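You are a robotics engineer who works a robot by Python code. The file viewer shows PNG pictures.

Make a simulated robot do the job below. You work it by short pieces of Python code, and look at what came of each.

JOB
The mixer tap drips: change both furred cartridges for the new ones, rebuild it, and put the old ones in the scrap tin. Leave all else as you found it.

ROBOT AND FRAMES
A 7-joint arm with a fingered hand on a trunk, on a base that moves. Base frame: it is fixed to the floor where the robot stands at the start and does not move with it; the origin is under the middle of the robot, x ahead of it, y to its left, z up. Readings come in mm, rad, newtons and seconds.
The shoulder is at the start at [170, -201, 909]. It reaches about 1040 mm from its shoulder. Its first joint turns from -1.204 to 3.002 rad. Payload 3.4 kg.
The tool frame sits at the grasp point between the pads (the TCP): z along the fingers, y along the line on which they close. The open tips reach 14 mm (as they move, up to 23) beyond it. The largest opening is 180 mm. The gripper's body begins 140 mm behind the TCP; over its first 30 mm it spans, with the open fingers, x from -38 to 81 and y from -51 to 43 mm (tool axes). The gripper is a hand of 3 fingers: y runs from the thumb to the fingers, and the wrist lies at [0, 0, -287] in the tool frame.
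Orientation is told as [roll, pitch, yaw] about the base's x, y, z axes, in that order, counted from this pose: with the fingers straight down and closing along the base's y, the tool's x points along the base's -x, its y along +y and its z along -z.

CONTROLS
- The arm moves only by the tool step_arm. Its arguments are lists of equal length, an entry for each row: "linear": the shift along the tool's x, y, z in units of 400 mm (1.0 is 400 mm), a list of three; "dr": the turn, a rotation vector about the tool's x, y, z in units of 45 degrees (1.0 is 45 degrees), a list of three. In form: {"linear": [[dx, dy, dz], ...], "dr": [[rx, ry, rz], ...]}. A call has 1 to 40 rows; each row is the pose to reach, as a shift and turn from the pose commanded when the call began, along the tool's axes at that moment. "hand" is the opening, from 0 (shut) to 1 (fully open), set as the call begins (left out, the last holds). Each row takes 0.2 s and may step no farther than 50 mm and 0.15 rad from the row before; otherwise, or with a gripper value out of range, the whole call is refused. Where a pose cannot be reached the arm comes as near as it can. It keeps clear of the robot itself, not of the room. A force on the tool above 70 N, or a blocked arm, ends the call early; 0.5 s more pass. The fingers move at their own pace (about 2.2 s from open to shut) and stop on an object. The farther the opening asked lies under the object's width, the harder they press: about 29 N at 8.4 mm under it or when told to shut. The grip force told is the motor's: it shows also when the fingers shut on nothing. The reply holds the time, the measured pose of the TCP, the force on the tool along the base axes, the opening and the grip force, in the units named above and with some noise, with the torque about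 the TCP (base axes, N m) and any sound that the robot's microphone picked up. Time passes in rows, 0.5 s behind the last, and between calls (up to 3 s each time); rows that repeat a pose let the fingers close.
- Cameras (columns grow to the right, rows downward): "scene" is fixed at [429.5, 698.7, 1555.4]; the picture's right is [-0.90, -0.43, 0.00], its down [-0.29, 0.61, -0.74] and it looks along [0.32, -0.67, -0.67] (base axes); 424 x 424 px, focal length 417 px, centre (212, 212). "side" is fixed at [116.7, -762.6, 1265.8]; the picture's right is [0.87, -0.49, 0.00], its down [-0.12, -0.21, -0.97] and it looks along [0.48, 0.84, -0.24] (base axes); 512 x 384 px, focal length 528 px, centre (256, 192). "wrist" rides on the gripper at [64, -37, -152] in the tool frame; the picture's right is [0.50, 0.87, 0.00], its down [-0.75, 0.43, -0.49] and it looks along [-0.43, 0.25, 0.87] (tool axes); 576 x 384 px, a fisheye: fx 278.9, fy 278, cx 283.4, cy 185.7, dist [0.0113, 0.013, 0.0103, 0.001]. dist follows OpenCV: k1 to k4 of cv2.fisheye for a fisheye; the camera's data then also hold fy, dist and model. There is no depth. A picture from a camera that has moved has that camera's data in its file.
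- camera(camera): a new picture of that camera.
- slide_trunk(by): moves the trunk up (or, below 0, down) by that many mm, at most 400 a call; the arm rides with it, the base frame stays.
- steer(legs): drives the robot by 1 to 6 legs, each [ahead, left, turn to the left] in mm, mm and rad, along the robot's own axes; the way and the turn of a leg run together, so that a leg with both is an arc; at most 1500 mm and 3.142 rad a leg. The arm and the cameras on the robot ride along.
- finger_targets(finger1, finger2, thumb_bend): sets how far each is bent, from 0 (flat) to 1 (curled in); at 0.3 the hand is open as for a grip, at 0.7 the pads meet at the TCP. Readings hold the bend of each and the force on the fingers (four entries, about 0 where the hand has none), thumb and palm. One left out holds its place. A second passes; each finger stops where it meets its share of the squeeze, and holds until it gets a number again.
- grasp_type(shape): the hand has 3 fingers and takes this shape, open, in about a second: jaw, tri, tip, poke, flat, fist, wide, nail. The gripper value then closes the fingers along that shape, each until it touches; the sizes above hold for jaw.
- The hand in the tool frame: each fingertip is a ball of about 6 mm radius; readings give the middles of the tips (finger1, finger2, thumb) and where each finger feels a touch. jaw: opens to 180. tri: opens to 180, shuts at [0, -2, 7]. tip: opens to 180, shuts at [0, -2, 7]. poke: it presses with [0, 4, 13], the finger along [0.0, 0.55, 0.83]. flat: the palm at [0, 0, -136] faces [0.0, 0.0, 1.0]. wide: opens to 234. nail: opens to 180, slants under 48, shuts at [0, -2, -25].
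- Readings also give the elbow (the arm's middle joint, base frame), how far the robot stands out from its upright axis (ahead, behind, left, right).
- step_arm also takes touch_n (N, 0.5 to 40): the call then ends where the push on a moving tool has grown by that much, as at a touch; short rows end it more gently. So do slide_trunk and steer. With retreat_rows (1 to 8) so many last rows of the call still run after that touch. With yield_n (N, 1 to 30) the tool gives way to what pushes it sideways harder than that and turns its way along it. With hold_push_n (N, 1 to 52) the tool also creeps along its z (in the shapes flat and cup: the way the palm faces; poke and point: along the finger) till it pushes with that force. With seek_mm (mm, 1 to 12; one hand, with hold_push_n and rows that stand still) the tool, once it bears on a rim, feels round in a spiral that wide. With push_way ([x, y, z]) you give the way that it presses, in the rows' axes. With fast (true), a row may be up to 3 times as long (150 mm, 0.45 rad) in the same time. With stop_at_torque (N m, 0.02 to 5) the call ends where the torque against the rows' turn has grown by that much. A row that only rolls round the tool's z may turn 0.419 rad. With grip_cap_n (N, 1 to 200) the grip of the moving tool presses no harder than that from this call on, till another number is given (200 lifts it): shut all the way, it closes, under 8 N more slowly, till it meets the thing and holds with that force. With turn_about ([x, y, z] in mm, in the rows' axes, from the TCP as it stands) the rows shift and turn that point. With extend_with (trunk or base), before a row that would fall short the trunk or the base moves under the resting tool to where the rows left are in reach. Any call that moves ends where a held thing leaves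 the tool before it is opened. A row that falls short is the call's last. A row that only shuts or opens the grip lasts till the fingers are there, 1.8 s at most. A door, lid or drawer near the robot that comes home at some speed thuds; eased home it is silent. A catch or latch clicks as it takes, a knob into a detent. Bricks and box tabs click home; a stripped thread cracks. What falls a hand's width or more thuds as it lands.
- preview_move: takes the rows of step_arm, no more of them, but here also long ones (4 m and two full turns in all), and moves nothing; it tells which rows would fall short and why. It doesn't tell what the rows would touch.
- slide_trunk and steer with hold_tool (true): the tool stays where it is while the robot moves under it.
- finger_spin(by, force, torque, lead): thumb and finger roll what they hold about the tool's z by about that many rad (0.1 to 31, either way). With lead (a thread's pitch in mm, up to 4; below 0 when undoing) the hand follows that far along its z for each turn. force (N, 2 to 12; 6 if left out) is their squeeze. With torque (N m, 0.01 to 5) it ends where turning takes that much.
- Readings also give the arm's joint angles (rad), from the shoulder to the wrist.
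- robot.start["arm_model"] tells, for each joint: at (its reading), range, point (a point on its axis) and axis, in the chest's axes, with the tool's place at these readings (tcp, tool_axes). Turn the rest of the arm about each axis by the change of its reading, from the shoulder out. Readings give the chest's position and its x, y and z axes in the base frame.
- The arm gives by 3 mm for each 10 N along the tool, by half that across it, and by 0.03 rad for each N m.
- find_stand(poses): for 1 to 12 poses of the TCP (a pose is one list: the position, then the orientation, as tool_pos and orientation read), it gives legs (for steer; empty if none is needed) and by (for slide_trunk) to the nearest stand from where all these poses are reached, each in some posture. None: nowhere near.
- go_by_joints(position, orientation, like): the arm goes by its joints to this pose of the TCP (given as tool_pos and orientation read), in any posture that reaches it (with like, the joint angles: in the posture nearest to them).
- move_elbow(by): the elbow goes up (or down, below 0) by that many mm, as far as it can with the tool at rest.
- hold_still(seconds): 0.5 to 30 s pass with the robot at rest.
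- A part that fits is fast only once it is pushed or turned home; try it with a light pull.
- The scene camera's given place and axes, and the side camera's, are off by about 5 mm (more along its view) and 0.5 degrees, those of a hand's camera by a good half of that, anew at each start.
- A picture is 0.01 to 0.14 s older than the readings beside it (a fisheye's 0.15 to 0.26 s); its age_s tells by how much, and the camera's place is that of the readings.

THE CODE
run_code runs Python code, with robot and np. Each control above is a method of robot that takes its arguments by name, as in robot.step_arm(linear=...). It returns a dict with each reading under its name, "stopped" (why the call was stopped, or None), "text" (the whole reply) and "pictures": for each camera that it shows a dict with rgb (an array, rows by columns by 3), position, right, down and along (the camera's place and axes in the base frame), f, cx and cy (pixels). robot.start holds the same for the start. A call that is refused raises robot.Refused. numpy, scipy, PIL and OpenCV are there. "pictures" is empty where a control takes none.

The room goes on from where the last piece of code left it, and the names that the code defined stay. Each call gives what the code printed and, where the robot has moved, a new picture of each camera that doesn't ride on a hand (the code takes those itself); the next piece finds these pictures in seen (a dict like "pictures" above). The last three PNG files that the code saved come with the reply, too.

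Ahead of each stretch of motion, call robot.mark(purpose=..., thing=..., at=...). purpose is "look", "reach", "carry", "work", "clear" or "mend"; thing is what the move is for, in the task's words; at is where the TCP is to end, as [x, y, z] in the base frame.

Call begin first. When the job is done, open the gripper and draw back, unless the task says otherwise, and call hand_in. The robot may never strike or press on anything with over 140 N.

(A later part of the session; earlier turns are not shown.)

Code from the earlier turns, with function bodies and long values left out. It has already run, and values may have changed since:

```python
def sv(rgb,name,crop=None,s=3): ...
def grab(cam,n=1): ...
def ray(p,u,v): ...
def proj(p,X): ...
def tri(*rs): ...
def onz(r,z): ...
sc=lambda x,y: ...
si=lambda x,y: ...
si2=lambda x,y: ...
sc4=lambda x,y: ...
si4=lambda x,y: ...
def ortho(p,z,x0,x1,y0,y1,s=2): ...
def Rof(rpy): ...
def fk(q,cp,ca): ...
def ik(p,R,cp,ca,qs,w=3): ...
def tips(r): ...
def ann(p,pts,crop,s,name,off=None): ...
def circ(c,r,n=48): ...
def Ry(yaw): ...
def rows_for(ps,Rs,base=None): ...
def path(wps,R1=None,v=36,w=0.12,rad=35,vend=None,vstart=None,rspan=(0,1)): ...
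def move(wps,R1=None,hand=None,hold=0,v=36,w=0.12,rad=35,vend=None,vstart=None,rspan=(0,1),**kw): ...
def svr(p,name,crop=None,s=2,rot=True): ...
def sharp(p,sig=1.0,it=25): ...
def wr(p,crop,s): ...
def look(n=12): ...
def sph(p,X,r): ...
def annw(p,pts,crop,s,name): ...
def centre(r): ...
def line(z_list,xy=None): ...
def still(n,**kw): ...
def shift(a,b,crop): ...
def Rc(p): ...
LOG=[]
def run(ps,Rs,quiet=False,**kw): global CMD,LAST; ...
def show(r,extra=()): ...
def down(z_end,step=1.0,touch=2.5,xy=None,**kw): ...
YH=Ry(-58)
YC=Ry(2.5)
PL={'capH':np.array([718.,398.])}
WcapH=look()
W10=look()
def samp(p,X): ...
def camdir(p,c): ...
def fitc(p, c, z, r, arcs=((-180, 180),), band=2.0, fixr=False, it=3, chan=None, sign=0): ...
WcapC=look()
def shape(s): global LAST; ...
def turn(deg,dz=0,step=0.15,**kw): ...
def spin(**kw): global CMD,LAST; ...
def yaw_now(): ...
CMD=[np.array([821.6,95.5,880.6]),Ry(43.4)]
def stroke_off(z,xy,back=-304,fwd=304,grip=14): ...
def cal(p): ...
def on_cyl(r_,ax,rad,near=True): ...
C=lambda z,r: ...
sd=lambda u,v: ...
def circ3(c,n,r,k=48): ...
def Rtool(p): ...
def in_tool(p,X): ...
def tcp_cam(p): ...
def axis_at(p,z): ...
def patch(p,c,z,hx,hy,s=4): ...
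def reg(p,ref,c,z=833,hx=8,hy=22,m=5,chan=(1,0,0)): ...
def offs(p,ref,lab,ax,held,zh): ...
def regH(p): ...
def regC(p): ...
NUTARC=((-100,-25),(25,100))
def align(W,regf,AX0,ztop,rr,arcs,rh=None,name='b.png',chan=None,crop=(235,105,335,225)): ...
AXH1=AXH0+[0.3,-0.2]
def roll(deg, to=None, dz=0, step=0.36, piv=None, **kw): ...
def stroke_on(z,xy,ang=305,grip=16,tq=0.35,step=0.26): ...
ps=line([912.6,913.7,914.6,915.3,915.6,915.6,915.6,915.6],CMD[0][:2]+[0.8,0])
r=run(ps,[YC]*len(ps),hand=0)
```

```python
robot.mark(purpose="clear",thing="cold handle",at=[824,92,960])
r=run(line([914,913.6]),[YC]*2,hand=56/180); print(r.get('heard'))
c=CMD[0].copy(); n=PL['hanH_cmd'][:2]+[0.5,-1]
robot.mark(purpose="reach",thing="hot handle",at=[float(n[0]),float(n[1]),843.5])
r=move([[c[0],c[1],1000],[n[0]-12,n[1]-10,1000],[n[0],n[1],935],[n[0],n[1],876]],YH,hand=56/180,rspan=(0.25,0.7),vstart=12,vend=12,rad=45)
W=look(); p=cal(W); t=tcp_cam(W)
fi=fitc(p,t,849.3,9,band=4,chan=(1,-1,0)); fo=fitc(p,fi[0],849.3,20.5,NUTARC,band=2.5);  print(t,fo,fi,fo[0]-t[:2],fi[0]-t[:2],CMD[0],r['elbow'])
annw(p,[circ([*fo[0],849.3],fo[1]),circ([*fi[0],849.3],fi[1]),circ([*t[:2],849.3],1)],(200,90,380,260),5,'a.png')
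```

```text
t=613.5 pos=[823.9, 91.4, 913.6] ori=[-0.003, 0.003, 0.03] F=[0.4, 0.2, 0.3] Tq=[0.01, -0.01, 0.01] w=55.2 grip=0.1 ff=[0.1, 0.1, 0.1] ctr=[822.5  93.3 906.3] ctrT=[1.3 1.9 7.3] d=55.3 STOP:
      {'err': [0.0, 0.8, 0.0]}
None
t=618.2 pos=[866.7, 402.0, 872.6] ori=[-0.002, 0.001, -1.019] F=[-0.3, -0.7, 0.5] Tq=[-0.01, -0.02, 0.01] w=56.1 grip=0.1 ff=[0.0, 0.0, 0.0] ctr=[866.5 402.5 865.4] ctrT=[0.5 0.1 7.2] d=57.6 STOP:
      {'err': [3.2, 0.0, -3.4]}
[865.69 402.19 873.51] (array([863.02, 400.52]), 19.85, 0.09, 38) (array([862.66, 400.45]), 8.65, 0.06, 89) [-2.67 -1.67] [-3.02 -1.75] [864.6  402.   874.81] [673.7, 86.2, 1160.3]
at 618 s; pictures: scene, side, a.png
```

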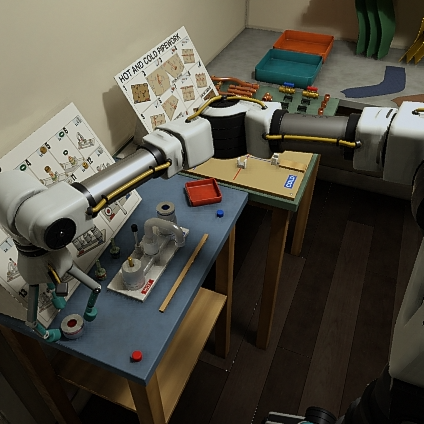

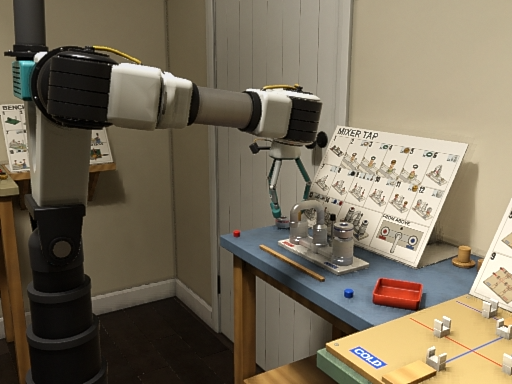

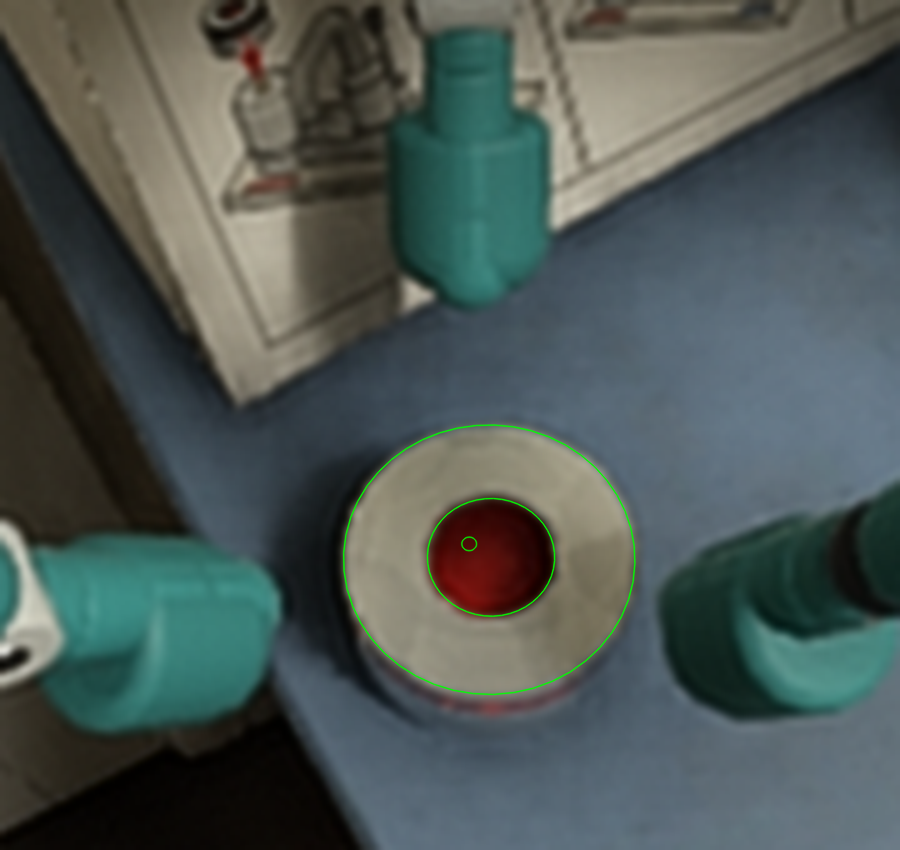

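```python
tgt=CMD[0][:2]+np.array([-2.8,-1.7])
r=move([[*tgt,864],[*tgt,842.6]],YH,hand=56/180,v=16,vend=6,rad=8)
r=still(3,hand=0,grip_cap_n=22)
W=look(); p=cal(W); t=tcp_cam(W)
fi=fitc(p,t,849.3,9,band=3,chan=(1,-1,0)); fo=fitc(p,fi[0],849.3,20.5,NUTARC,band=2);  print(t,fo,fi,fo[0]-t[:2],fi[0]-t[:2],CMD[0])
annw(p,[circ([*fo[0],849.3],fo[1]),circ([*fi[0],849.3],fi[1]),circ([*t[:2],849.3],1)],(200,90,380,260),5,'a.png')
camz=p['position'][2]; ztrue=camz-(camz-849.3)*20.42/fo[1]; zt=ztrue-t[2]
fi=fitc(p,fi[0],ztrue,9,band=2,chan=(1,-1,0)); off=fi[0]-t[:2]; print('zt',zt,'off',off)
if 35<r['width']<45 and np.linalg.norm(off)<5.5 and fo[2]<0.3:
    ax=np.array([817.3,254.6])-off
    robot.mark(purpose="carry",thing="hot handle",at=[float(ax[0]),float(ax[1]),914])
    c=CMD[0]
    r=move([[c[0],c[1],962],[*ax,962],[*ax,937]],YH,hand=0,vstart=8,vend=5,rad=18)
    W=look(); p=cal(W); t=tcp_cam(W); ztop=t[2]+zt
    fi=fitc(p,t[:2]+off,ztop,8.9,band=2,chan=(1,-1,0)); d,q=regH(W)
    sh=fitc(p,AXH1+d,890.5,18.35,((125,235),),band=2.5,fixr=True); bo=fitc(p,fi[0],ztop-28.3,18.5,((140,220),),band=2,fixr=True)
    print(t,'recess',fi,'bottom',bo,'axis',AXH1+d,q,'shroud top',sh,CMD[0])
    annw(p,[circ([*fi[0],ztop],8.9),circ([*fi[0],ztop],20.4),circ([*fi[0],ztop-28.3],18.5),circ([*(AXH1+d),890.5],18.35)],(235,105,335,235),8,'b.png')
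```

```text
t=619.4 pos=[863.6, 401.3, 841.4] ori=[0.0, -0.001, -1.019] F=[0.1, 0.3, 0.2] Tq=[-0.02, 0.02, 0.0] w=56.1 grip=0.0 ff=[0.0, 0.0, 0.1] ctr=[863.5 401.8 834.2] ctrT=[0.5 0.1 7.2] d=57.6 STOP:
      {'err': [1.8, 1.0, -1.2]}
t=621.0 pos=[863.9, 401.1, 841.3] ori=[0.0, -0.001, -1.019] F=[0.06, -0.15, 0.08] Tq=[-0.03, -0.02, -0.02] w=38.4 grip=15.7 ff=[13.8, 14.1, 14.9] ctr=[864.1 401.9 834.5] ctrT=[0.6 0.6 6.8] d=36.3 STOP:
      {'touch': [[18.5, 12.3, 6.8], [-18.1, 10.0, 7.4], [1.2, -20.4, 6.1]], 'err': [1.5, 0.4, -0.9]}
[862.37 400.62 840.31] (array([863.27, 401.63]), 20.2, 0.08, 38) (array([863.08, 401.65]), 8.75, 0.08, 87) [0.9  1.01] [0.71 1.03] [862.94 400.81 841.87]
zt 7.431306805503141 off [1.43 0.68]
t=624.0 pos=[816.2, 254.8, 936.4] ori=[-0.005, -0.005, -1.016] F=[0.7, 0.4, -1.2] Tq=[-0.01, 0.01, -0.02] w=38.5 grip=15.4 ff=[14.1, 13.8, 15.1] ctr=[815.6 255.2 929.6] ctrT=[ 0.7 -0.2  6.8] d=37.3 STOP:
      {'touch': [[18.7, 10.8, 6.3], [-16.8, 9.9, 7.4], [0.6, -20.1, 6.1]], 'err': [0.3, 0.9, -0.6]}
[816.3  253.64 936.06] recess (array([817.13, 254.52]), 8.9, 0.08, 84) bottom (array([817.02, 254.19]), 18.5, 0.13, 20) axis [816.65 253.15] 0.95 shroud top (array([815.9 , 252.86]), 18.35, 0.06, 28) [815.98 254.23 936.79]
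at 624 s; pictures: scene, side, a.png, b.png
```

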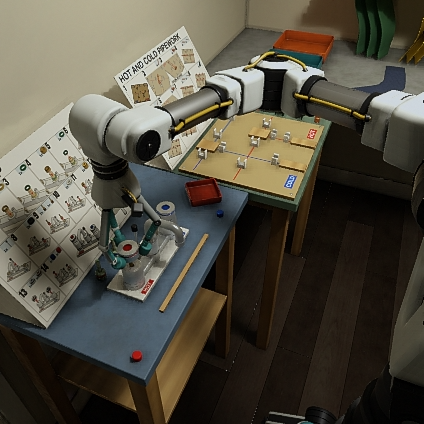

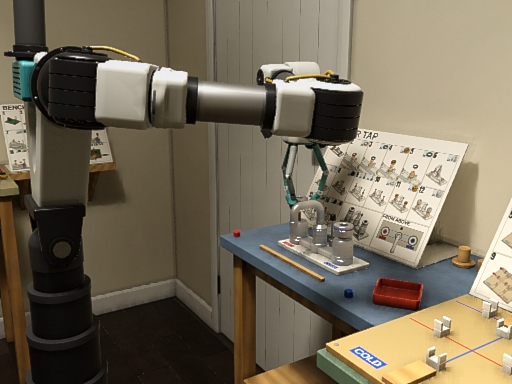

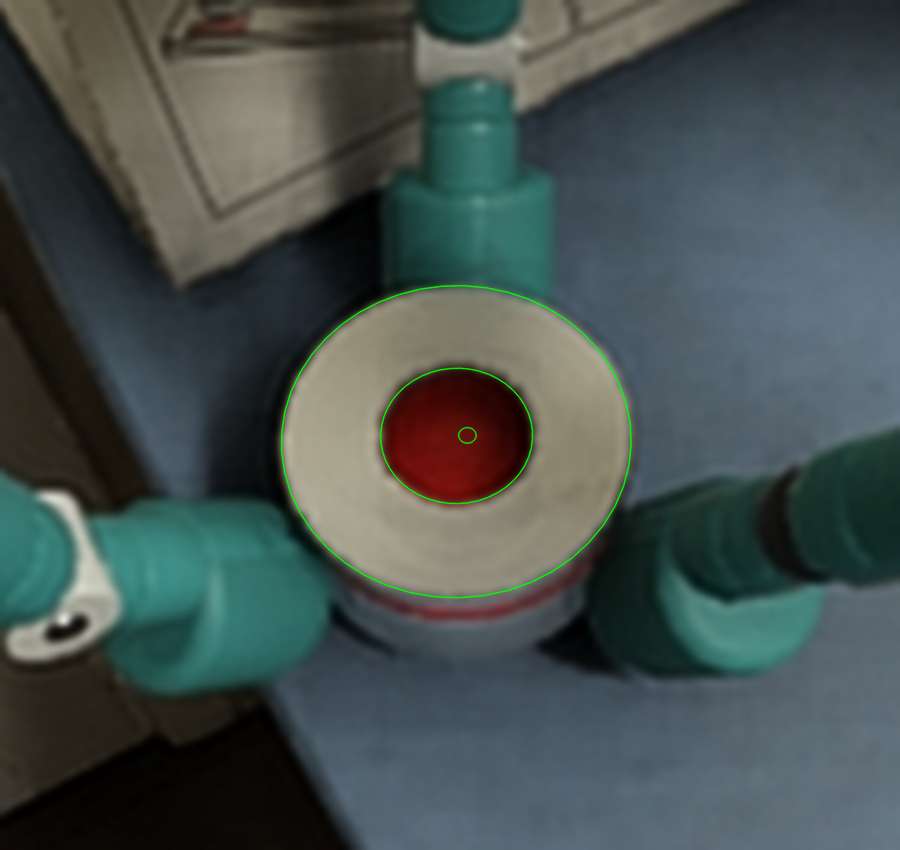

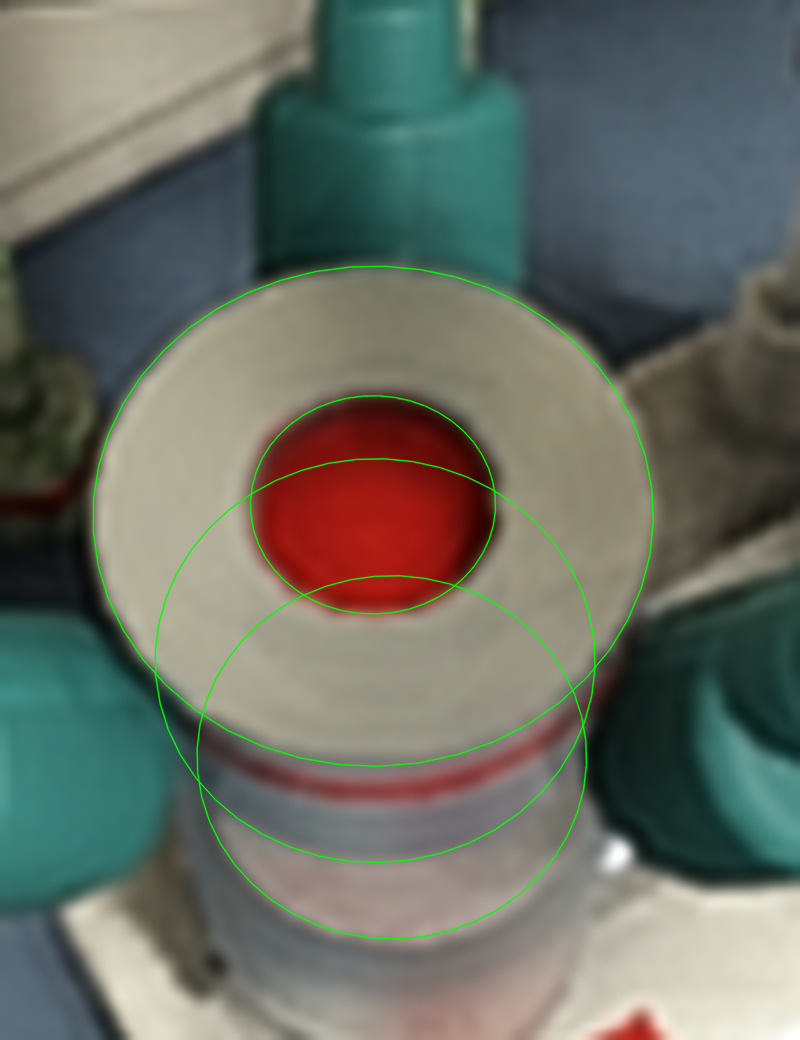

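```python
xy=CMD[0][:2]+np.array([-0.5,-1.1])
zs=list(np.arange(935.5,912.5,-1.2))
ps=line(zs,xy)
r=run(ps,[YH]*len(ps),hand=0,touch_n=4); print(r.get('heard'),CMD[0])
if r['tool_pos'][2]<917:
    robot.mark(purpose="work",thing="hot handle",at=[float(xy[0]),float(xy[1]),911.5])
    r=down(904,step=0.8,touch=13,hand=0); print(r.get('heard'),CMD[0])
W=look(); p=cal(W); t=tcp_cam(W); ztop=t[2]+zt
fi=fitc(p,t[:2]+off,ztop,8.9,band=2,chan=(1,-1,0)); d,q=regH(W)
print(t,'recess',fi,'axis',AXH1+d,q,CMD[0])
annw(p,[circ([*fi[0],ztop],8.9),circ([*fi[0],ztop],20.4),circ([*fi[0],ztop-28.3],18.5),circ([*(AXH1+d),890.5],18.35)],(235,105,335,235),8,'b.png')
```

```text
t=626.3 pos=[814.3, 252.2, 930.1] ori=[-0.003, -0.005, -1.016] F=[0.4, 0.4, 0.2] Tq=[0.02, -0.05, 0.02] w=38.5 grip=21.7 ff=[20.2, 20.5, 21.1] ctr=[814.8 253.3 923.8] ctrT=[0.7 1.  6.3] d=36.1 STOP:stopped in row 9: the force on the tool changed by as much as was asked; the commanded pose now lies on the ro
      {'touch': [[17.4, 12.4, 5.6], [-18.4, 10.2, 7.2], [0.5, -20.0, 6.4]], 'err': [-1.2, -0.9, 17.4]}
None [815.48 253.13 930.04]
[813.37 252.16 930.46] recess (array([814.63, 252.72]), 8.93, 0.1, 77) axis [815.9  253.65] 0.95 [815.48 253.13 930.04]
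at 626 s; pictures: scene, side, b.png
```

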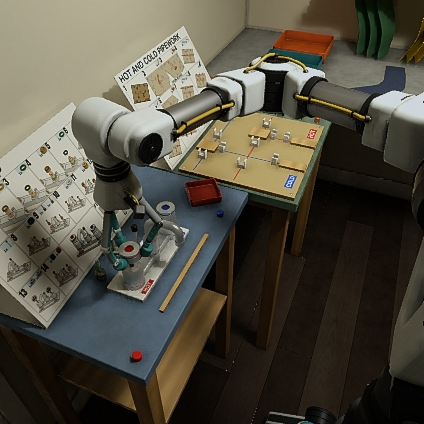

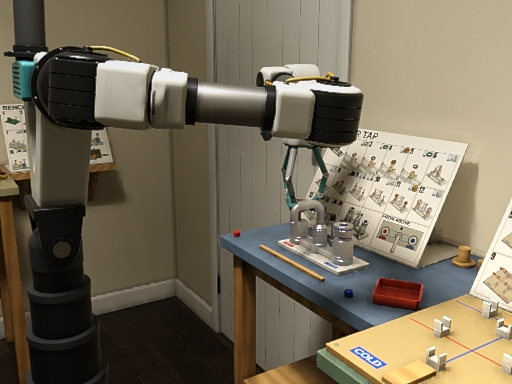

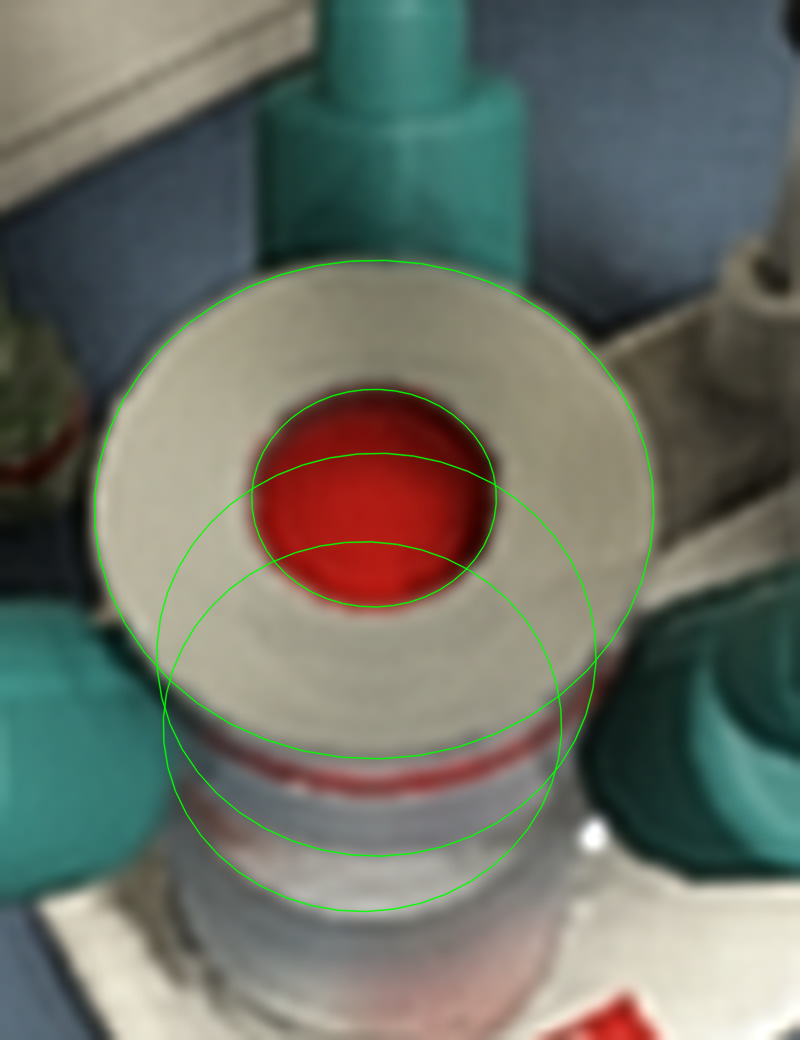

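```python
xy=CMD[0][:2]+np.array([1.0,0.8])
zs=[930.8,930.6,930,929]+list(np.arange(927.8,912.5,-1.2))
ps=line(zs,xy)
r=run(ps,[YH]*len(ps),hand=0,touch_n=4); print(r.get('heard'),CMD[0])
if r['tool_pos'][2]<917:
    robot.mark(purpose="work",thing="hot handle",at=[float(xy[0]),float(xy[1]),911.5])
    r=down(904,step=0.8,touch=13,hand=0); print(r.get('heard'),CMD[0])
W=look(); p=cal(W); t=tcp_cam(W); ztop=t[2]+zt
fi=fitc(p,t[:2]+off,ztop,8.9,band=2,chan=(1,-1,0)); d,q=regH(W)
print(t,'recess',fi,'axis',AXH1+d,q,CMD[0])
annw(p,[circ([*fi[0],ztop],8.9),circ([*fi[0],ztop],20.4),circ([*fi[0],ztop-28.3],18.5),circ([*(AXH1+d),890.5],18.35)],(235,105,335,235),8,'b.png')
```

```text
t=628.2 pos=[816.4, 253.4, 929.2] ori=[-0.005, -0.005, -1.016] F=[0.0, -0.8, 0.1] Tq=[-0.01, -0.01, -0.03] w=38.4 grip=21.9 ff=[20.5, 20.3, 20.9] ctr=[815.8 253.7 922.6] ctrT=[ 0.6 -0.3  6.6] d=34.8 STOP:stopped in row 7: the force on the tool changed by as much as was asked; the commanded pose now lies on the ro
      {'touch': [[19.2, 10.4, 6.2], [-17.1, 9.3, 7.0], [0.2, -21.0, 5.6]], 'err': [-0.1, -0.5, 15.8]}
None [816.48 253.93 929.17]
[814.61 254.78 930.22] recess (array([815.29, 255.09]), 8.96, 0.11, 85) axis [816.15 255.65] 0.95 [816.48 253.93 929.17]
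at 628 s; pictures: scene, side, b.png
```

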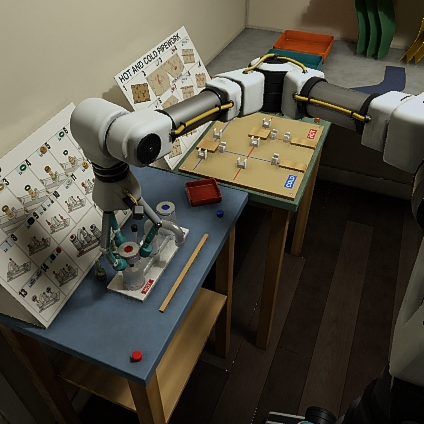

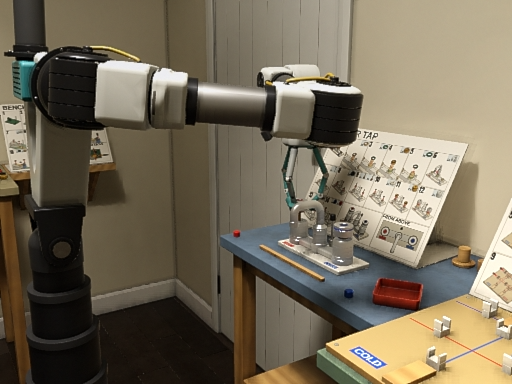

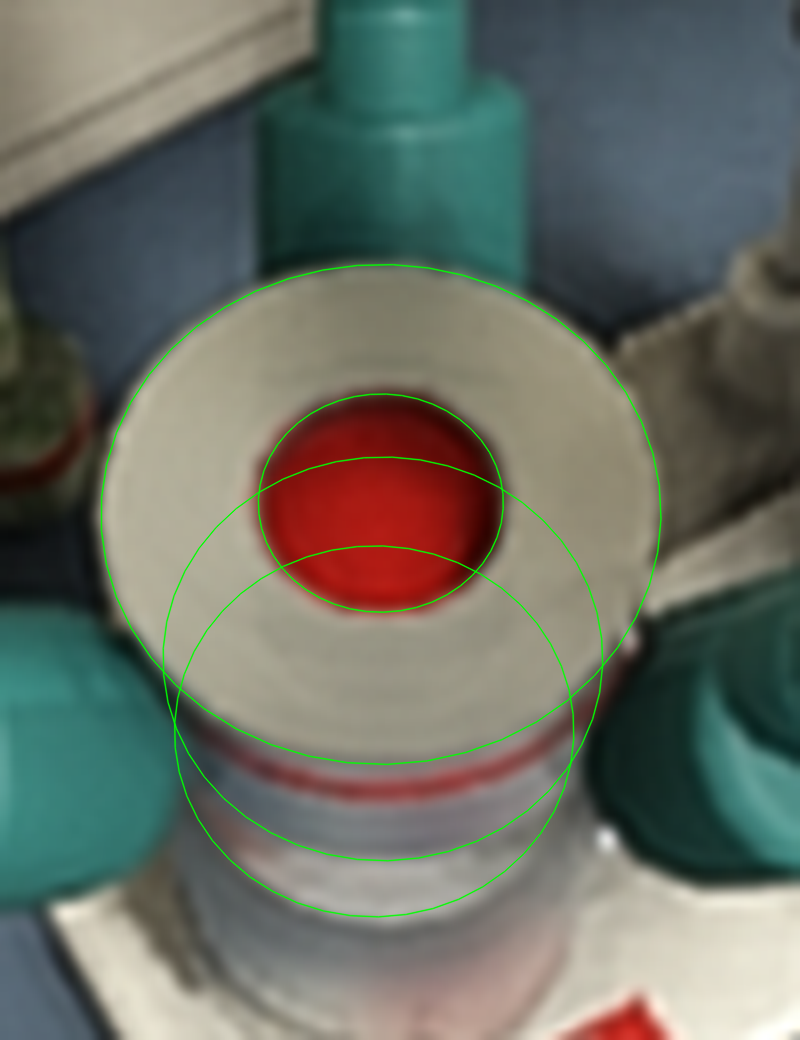

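```python
bo=fitc(p,fi[0],ztop-28.3,18.5,((145,215),),band=1.5,fixr=True); print('bottom',bo,'top',fi[0],'axis',AXH1+d)
x0=CMD[0][:2].copy(); xy=x0+np.array([0.9,0.6])
ps=line([931.5],x0)+line([932,931.5,930.5,929.5,928.5]+list(np.arange(927.3,912.5,-1.2)),xy)
r=run(ps,[YH]*len(ps),hand=0,touch_n=4.5); print(r.get('heard'),CMD[0])
if r['tool_pos'][2]<917:
    robot.mark(purpose="work",thing="hot handle",at=[float(xy[0]),float(xy[1]),911.5])
    r=down(904,step=0.8,touch=13,hand=0); print(r.get('heard'),CMD[0])
W=look(); p=cal(W); t=tcp_cam(W); ztop=t[2]+zt
fi=fitc(p,t[:2]+off,ztop,8.9,band=2,chan=(1,-1,0)); d,q=regH(W)
print(t,'recess',fi,'axis',AXH1+d,q,CMD[0])
annw(p,[circ([*fi[0],ztop],8.9),circ([*fi[0],ztop],20.4),circ([*fi[0],ztop-28.3],18.5),circ([*(AXH1+d),890.5],18.35)],(235,105,335,235),8,'b.png')
```

```text
bottom (array([815.2 , 255.06]), 18.5, 0.1, 18) top [815.29 255.09] axis [816.15 255.65]
t=632.6 pos=[815.9, 253.5, 916.9] ori=[-0.005, -0.005, -1.016] F=[0.1, -0.7, 0.9] Tq=[-0.01, -0.02, 0.0] w=37.9 grip=15.4 ff=[14.1, 14.4, 14.2] ctr=[815.4 254.7 910.4] ctrT=[1.3 0.3 6.5] d=35.3 STOP:
      {'touch': [[17.8, 11.2, 6.0], [-17.9, 8.2, 6.8], [1.7, -21.4, 6.8]], 'err': [-1.5, -1.0, 4.0]}
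None [816.86 254.17 914.3 ]
t=635.4 pos=[816.7, 253.3, 909.7] ori=[-0.002, -0.006, -1.016] F=[0.4, -1.1, 8.8] Tq=[-0.04, 0.01, 0.0] w=38.1 grip=21.6 ff=[20.7, 21.8, 22.5] ctr=[816.4 254.5 903.3] ctrT=[1.2 0.3 6.4] d=35.2 STOP:
      {'touch': [[17.7, 10.9, 6.0], [-18.7, 9.1, 6.7], [0.0, -20.5, 6.0]], 'heard': 'snap', 'err': [-0.2, -0.9, 5.7]}
snap [816.86 254.17 904.  ]
[816.07 254.42 910.03] recess (array([816.72, 254.82]), 8.43, 0.13, 84) axis [816.15 254.9 ] 0.96 [816.86 254.17 904.  ]
at 635 s; pictures: scene, side, b.png
```

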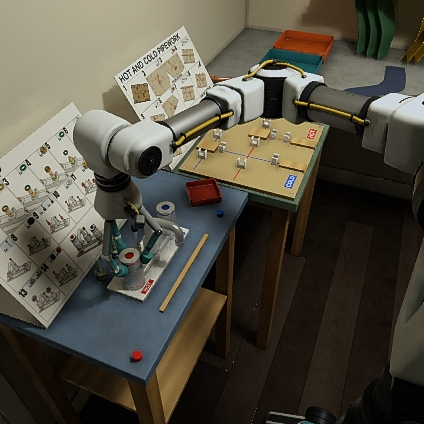

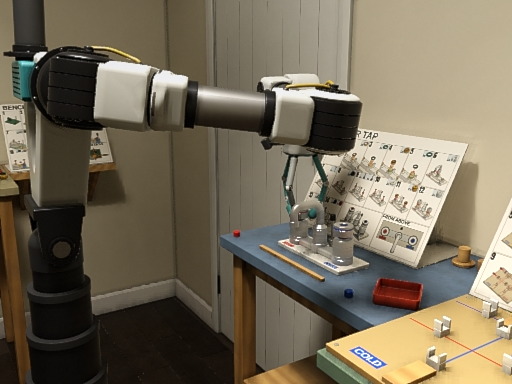

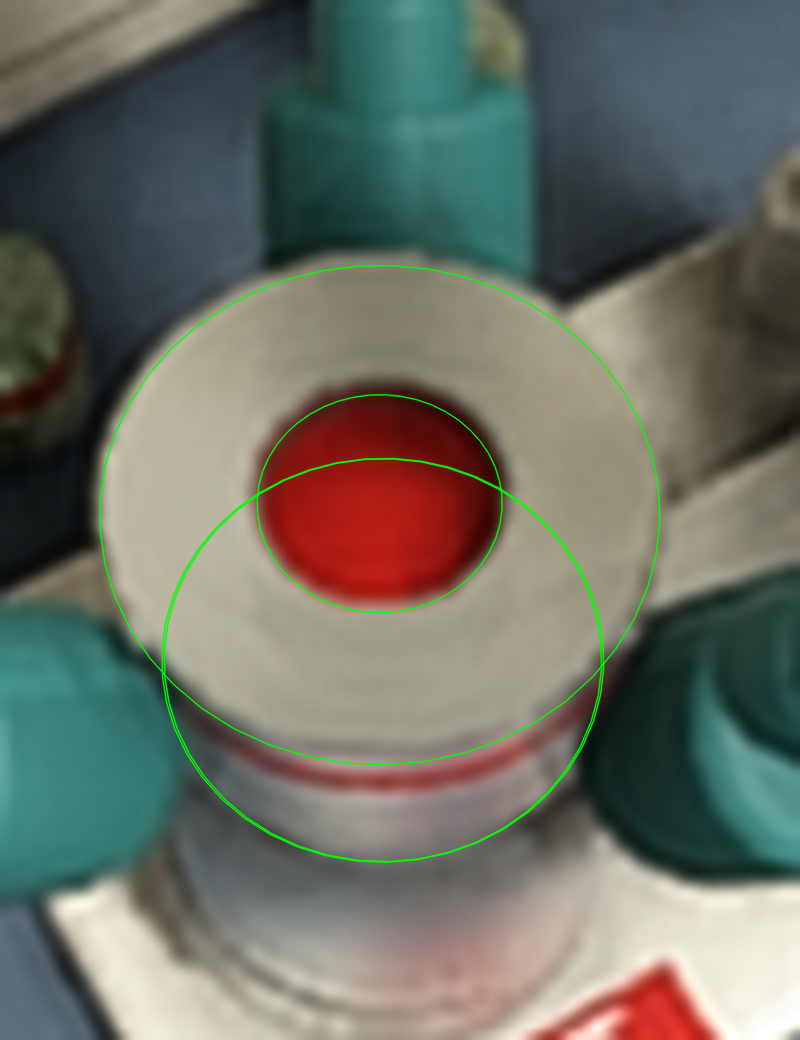

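```python
ps=line([906.5,908.8,910.4,911.5,912,912,912,912])
r=run(ps,[YH]*len(ps),hand=0); print(r.get('heard'),CMD[0])
```

```text
t=637.2 pos=[817.9, 252.9, 910.6] ori=[-0.005, -0.004, -1.017] F=[0.69, 0.28, -3.47] Tq=[0.01, -0.06, -0.02] w=38.4 grip=20.9 ff=[19.9, 20.8, 20.8] ctr=[817.5 254.  904.1] ctrT=[1.2 0.3 6.5] d=35.1 STOP:
      {'touch': [[19.2, 11.2, 6.3], [-17.0, 10.0, 7.2], [-0.9, -20.0, 6.3]], 'err': [1.0, -1.3, -1.4]}
None [816.86 254.17 912.  ]
at 637 s; pictures: scene, side
```

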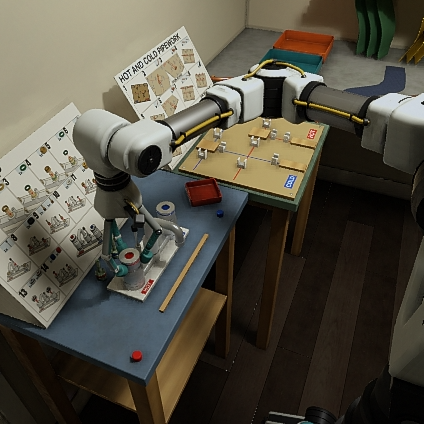

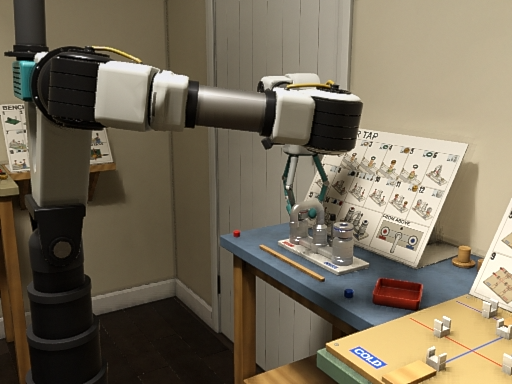

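```python
for q in LOG:
    if q['t']<62: print(q['t'],q['shape'],q['tool_pos'],q['orientation'][2],q['ft_force'],q['width'],q['grip_force'],q['fingertips'],q.get('heard',''),(q['stopped'] or '')[:30])
svr(WcapH,'a.png',(200,70,380,240),5); svr(WcapC,'b.png',(200,70,380,240),5); svr(W10,'c.png',(200,70,380,240),5)
print(WcapH['r']['tool_pos'],WcapH['r']['width'],WcapC['r']['tool_pos'],WcapC['r']['width'],W10['r']['tool_pos'] if 'r' in W10 else None)
```

```text
38.9 nail [718.6, 398.1, 813.8] -1.012 [0.5, 0.2, 0.1] 14.0 8.3 [[10.9, 6.2, -24.6], [-12.9, 7.8, -24.3], [0.5, -10.5, -26.7]]  
41.2 nail [718.4, 397.9, 806.3] -1.012 [0.0, 0.0, 1.3] 13.9 10.4 [[11.0, 5.9, -26.3], [-13.0, 5.9, -24.9], [0.2, -11.8, -26.1]]  stopped in row 9: the force on
42.6 nail [718.4, 397.8, 806.2] -1.012 [0.2, -0.6, 0.3] 25.5 0.1 [[17.4, 9.7, -24.3], [-17.3, 9.6, -25.7], [0.0, -18.9, -25.1]]  
46.1 nail [821.0, 101.0, 926.9] 0.042 [0.3, -0.4, 0.0] 25.4 0.0 [[16.6, 8.9, -24.2], [-17.3, 9.6, -25.7], [0.0, -18.9, -25.1]]  
47.5 nail [820.1, 96.3, 903.8] 0.042 [-0.7, -0.1, 0.7] 24.1 0.0 [[16.3, 8.6, -25.2], [-16.3, 10.7, -24.7], [-0.6, -17.4, -25.2]]  
49.2 nail [818.4, 95.8, 902.9] 0.042 [-1.4, 0.6, 1.5] 24.1 0.1 [[16.3, 8.6, -25.2], [-16.3, 10.7, -24.7], [-0.6, -17.4, -25.2]]  stopped in row 6: the force on
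51.2 nail [818.4, 95.5, 902.5] 0.042 [-0.2, -1.9, 2.9] 13.4 9.5 [[7.8, 4.9, -25.1], [-14.2, 7.9, -25.4], [0.1, -11.9, -25.2]]  
53.1 nail [818.2, 95.9, 914.0] 0.042 [0.3, -0.1, 0.3] 13.0 6.4 [[7.8, 4.9, -25.1], [-14.0, 8.3, -25.9], [0.4, -13.4, -25.6]] pop 
56.0 nail [735.9, -27.8, 814.1] 0.043 [0.8, 0.8, 1.1] 13.7 6.3 [[7.8, 4.9, -25.1], [-14.0, 8.3, -25.9], [0.4, -13.4, -25.6]]  
58.6 nail [735.4, -30.0, 805.8] 0.041 [-1.1, 0.5, 0.5] 13.7 9.2 [[8.0, 3.6, -24.5], [-15.3, 8.3, -26.1], [0.4, -13.4, -25.6]]  stopped in row 11: the force o
60.0 nail [735.0, -30.4, 805.8] 0.043 [0.5, -0.3, 0.6] 27.2 0.1 [[16.6, 10.2, -25.5], [-18.7, 10.0, -24.6], [0.3, -20.4, -24.5]]  
[718.4, 397.8, 806.2] 25.5 [735.0, -30.4, 805.8] 27.2 [821.0, 101.0, 926.9]
at 637 s; pictures: a.png, b.png, c.png
```

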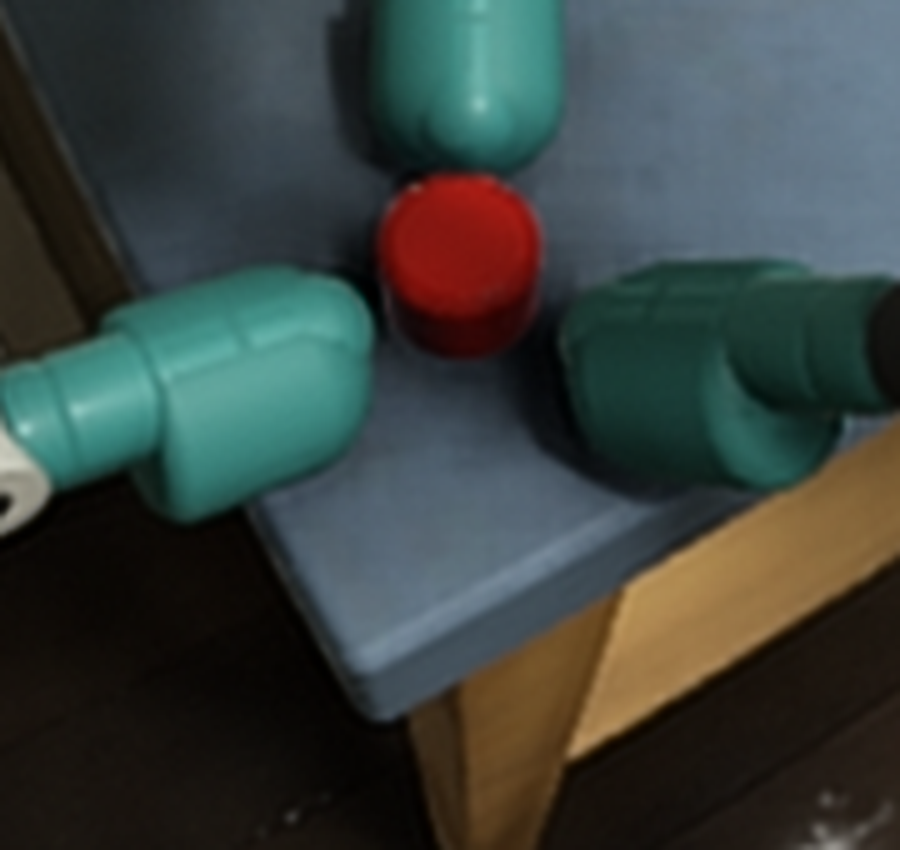

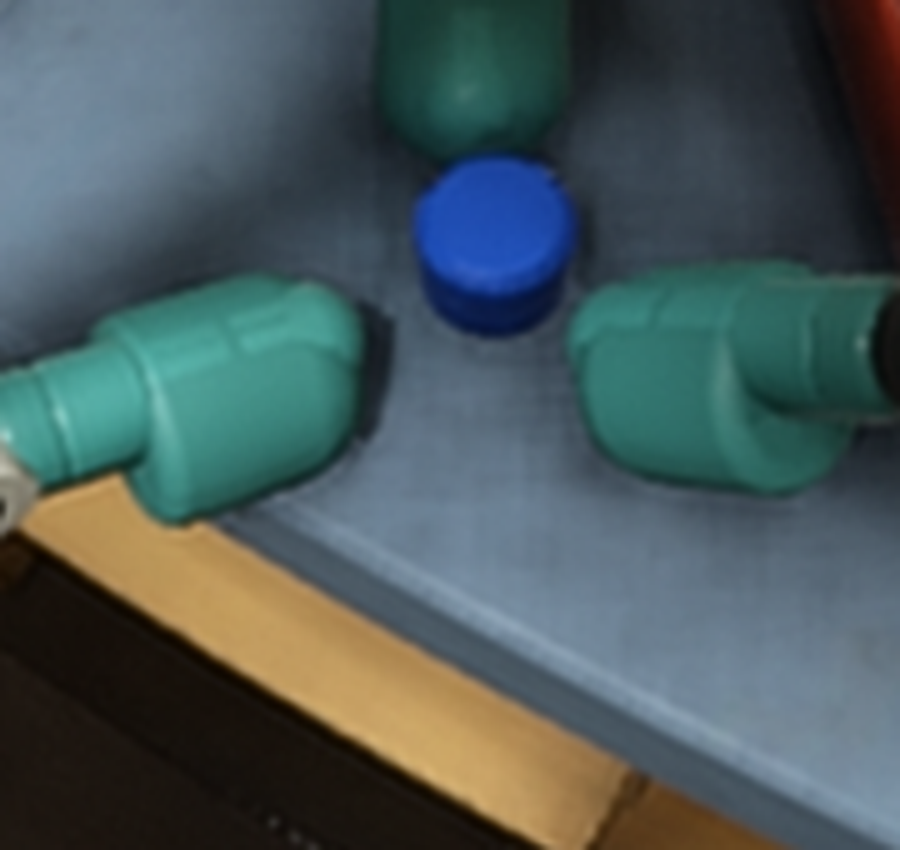

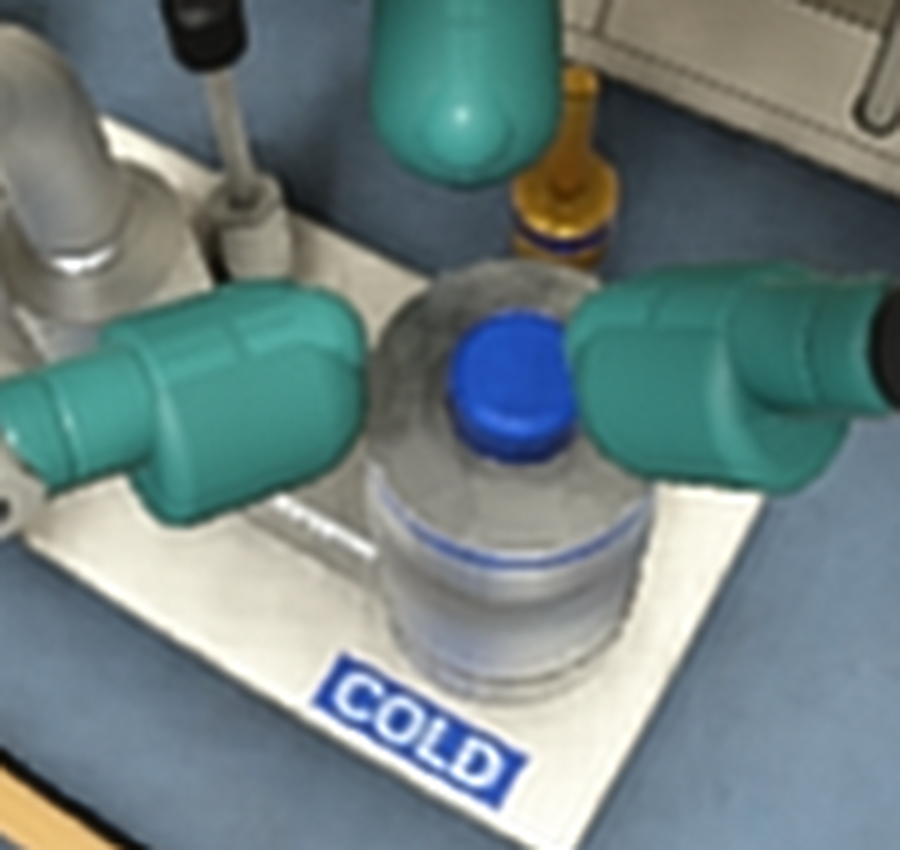

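```python
robot.mark(purpose="clear",thing="hot handle",at=[817,254,960])
r=run(line([911,910.8]),[YH]*2,hand=56/180); print(r.get('heard'))
c=CMD[0].copy(); n=PL['capH_cmd'][:2]+[0.3,0]
robot.mark(purpose="reach",thing="red cap",at=[float(n[0]),float(n[1]),806.5])
r=move([[c[0],c[1],965],[n[0]+15,n[1]-22,965],[n[0],n[1],905]],YH,hand=56/180,vstart=12,vend=20,rad=30)
shape('nail')
r=move([[n[0],n[1],828]],YH,hand=27/180,v=8,vend=6,vstart=6)
W=look(); p=cal(W); t=tcp_cam(W)
p0=cal(WcapH); t0=tcp_cam(WcapH)
f0=fitc(p0,t0,833,8.2,((-110,110),),band=3,chan=(1,-1,0)); print('ref',t0,f0)
fo=fitc(p,f0[0],833,8.2,((-110,110),),band=4,chan=(1,-1,0)); print(t,fo,fo[0]-t[:2],CMD[0],r['elbow'])
annw(p,[circ([*fo[0],833],fo[1]),circ([*fo[0],821],fo[1]),circ([*t[:2],833],1)],(200,70,380,240),5,'a.png')
annw(p0,[circ([*f0[0],833],f0[1]),circ([*f0[0],821],f0[1]),circ([*t0[:2],833],1)],(240,80,340,170),8,'b.png')
```

```text
t=638.6 pos=[817.8, 254.2, 912.2] ori=[-0.005, -0.004, -1.017] F=[0.0, 1.1, 0.1] Tq=[-0.03, 0.0, 0.01] w=56.8 grip=0.0 ff=[0.0, 0.0, 0.1] ctr=[817.8 254.  905.1] ctrT=[-0.1 -0.1  7.1] d=57.1 STOP:
      {'err': [0.9, 0.0, 1.4]}
None
t=640.9 pos=[719.1, 399.1, 906.4] ori=[-0.005, -0.004, -1.017] F=[1.0, -0.8, 0.5] Tq=[0.05, 0.0, 0.0] w=57.0 grip=0.0 ff=[0.0, 0.0, 0.0] ctr=[719.1 398.9 899.3] ctrT=[-0.1 -0.1  7.1] d=57.1 STOP:
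      {'err': [0.6, 1.1, 1.4]}
t=644.4 pos=[719.6, 397.7, 827.0] ori=[-0.005, -0.004, -1.017] F=[0.4, -0.6, -0.1] Tq=[-0.02, 0.01, -0.01] w=26.5 grip=0.0 ff=[0.1, 0.0, 0.1] ctr=[720.4 397.8 854. ] ctrT=[ -0.4   0.7 -27. ] d=23.4 STOP:
      {'err': [1.1, -0.3, -1.0]}
ref [717.34 398.75 805.42] (array([718.88, 398.71]), 8.43, 0.07, 55)
[717.63 397.75 826.76] (array([718.33, 398.66]), 8.45, 0.05, 55) [0.7  0.91] [718.89 397.92 827.65] [664.4, 36.8, 1124.6]
at 644 s; pictures: scene, side, a.png, b.png
```

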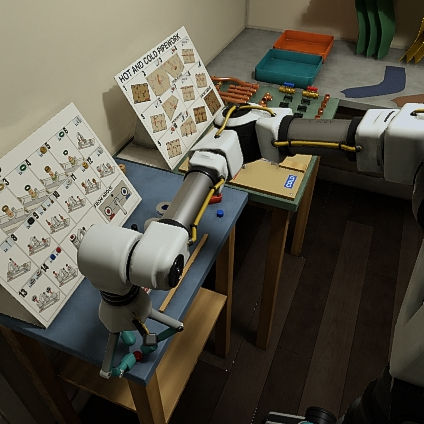

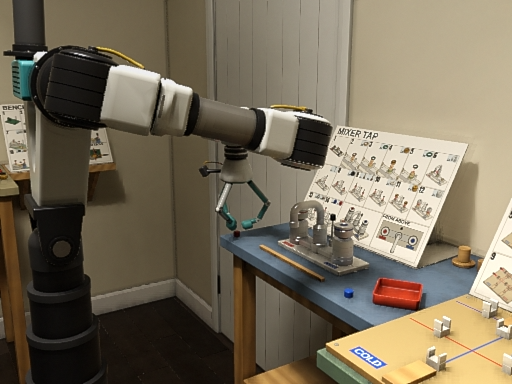

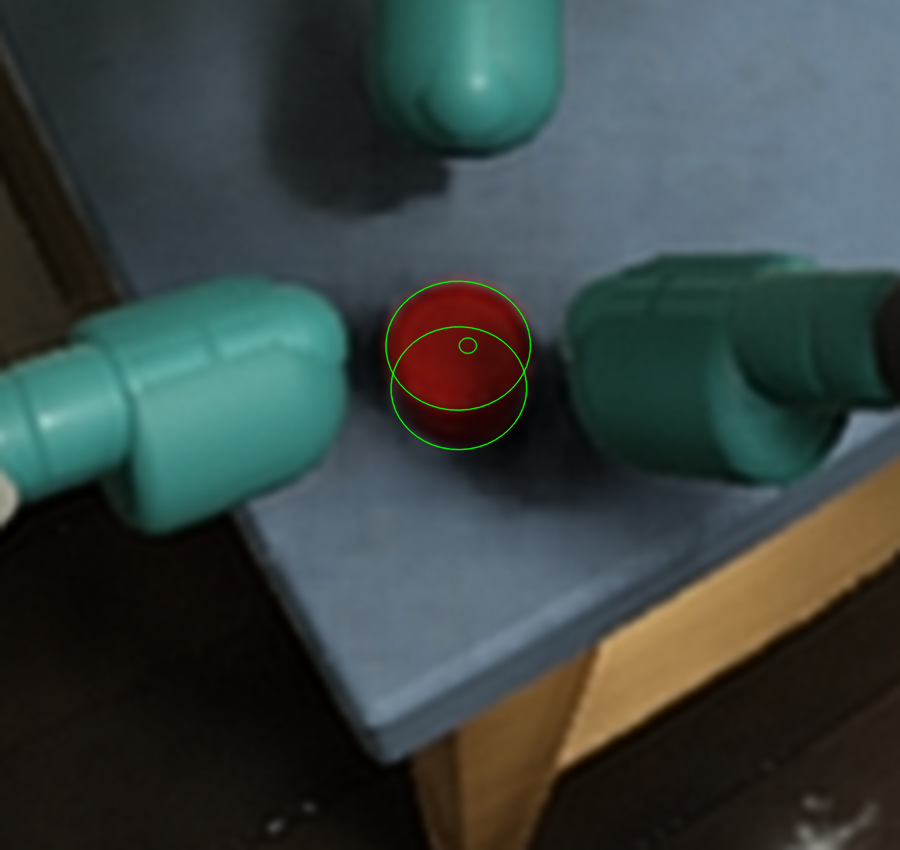

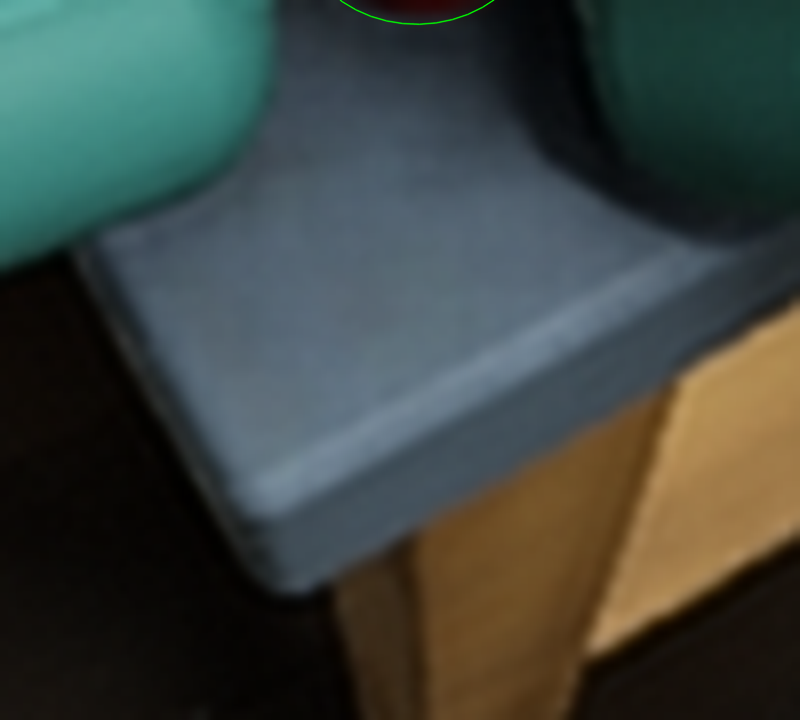

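```python
tgt=CMD[0][:2]+np.array([-0.4,0.7])
r=move([[*tgt,820],[*tgt,806.6]],YH,hand=27/180,v=6,vend=3,rad=4)
r=still(4,hand=0,grip_cap_n=9)
W=look(); p=cal(W); t=tcp_cam(W)
fo=fitc(p,t[:2]+[1,0],833,8.4,((-110,110),),band=3,chan=(1,-1,0)); print(t,fo,fo[0]-t[:2],CMD[0])
annw(p,[circ([*fo[0],833],fo[1]),circ([*fo[0],821],fo[1]),circ([*t[:2],833],1)],(235,135,335,235),8,'a.png'); WcH=W
```

```text
t=645.7 pos=[719.4, 397.5, 805.5] ori=[-0.005, -0.004, -1.017] F=[0.9, 1.1, 0.1] Tq=[0.0, 0.03, -0.01] w=27.0 grip=0.1 ff=[0.1, 0.0, 0.1] ctr=[719.3 397.3 830.7] ctrT=[ -0.2  -0.4 -25.2] d=27.3 STOP:
      {'err': [0.9, -1.1, -1.1]}
t=647.4 pos=[719.5, 397.5, 805.4] ori=[-0.005, -0.004, -1.017] F=[-0.08, 0.17, -0.05] Tq=[0.0, -0.02, -0.02] w=15.0 grip=8.6 ff=[7.1, 6.7, 6.6] ctr=[720.1 399.3 831.1] ctrT=[  1.1   1.3 -25.7] d=14.7 STOP:
      {'touch': [[7.3, 5.9, -25.0], [-6.9, 4.7, -25.5], [-0.3, -8.6, -26.1]], 'err': [0.7, -0.7, -0.8]}
[718.82 396.09 805.38] (array([719.49, 396.65]), 8.47, 0.13, 52) [0.67 0.56] [719.05 397.97 805.93]
at 647 s; pictures: scene, side, a.png
```

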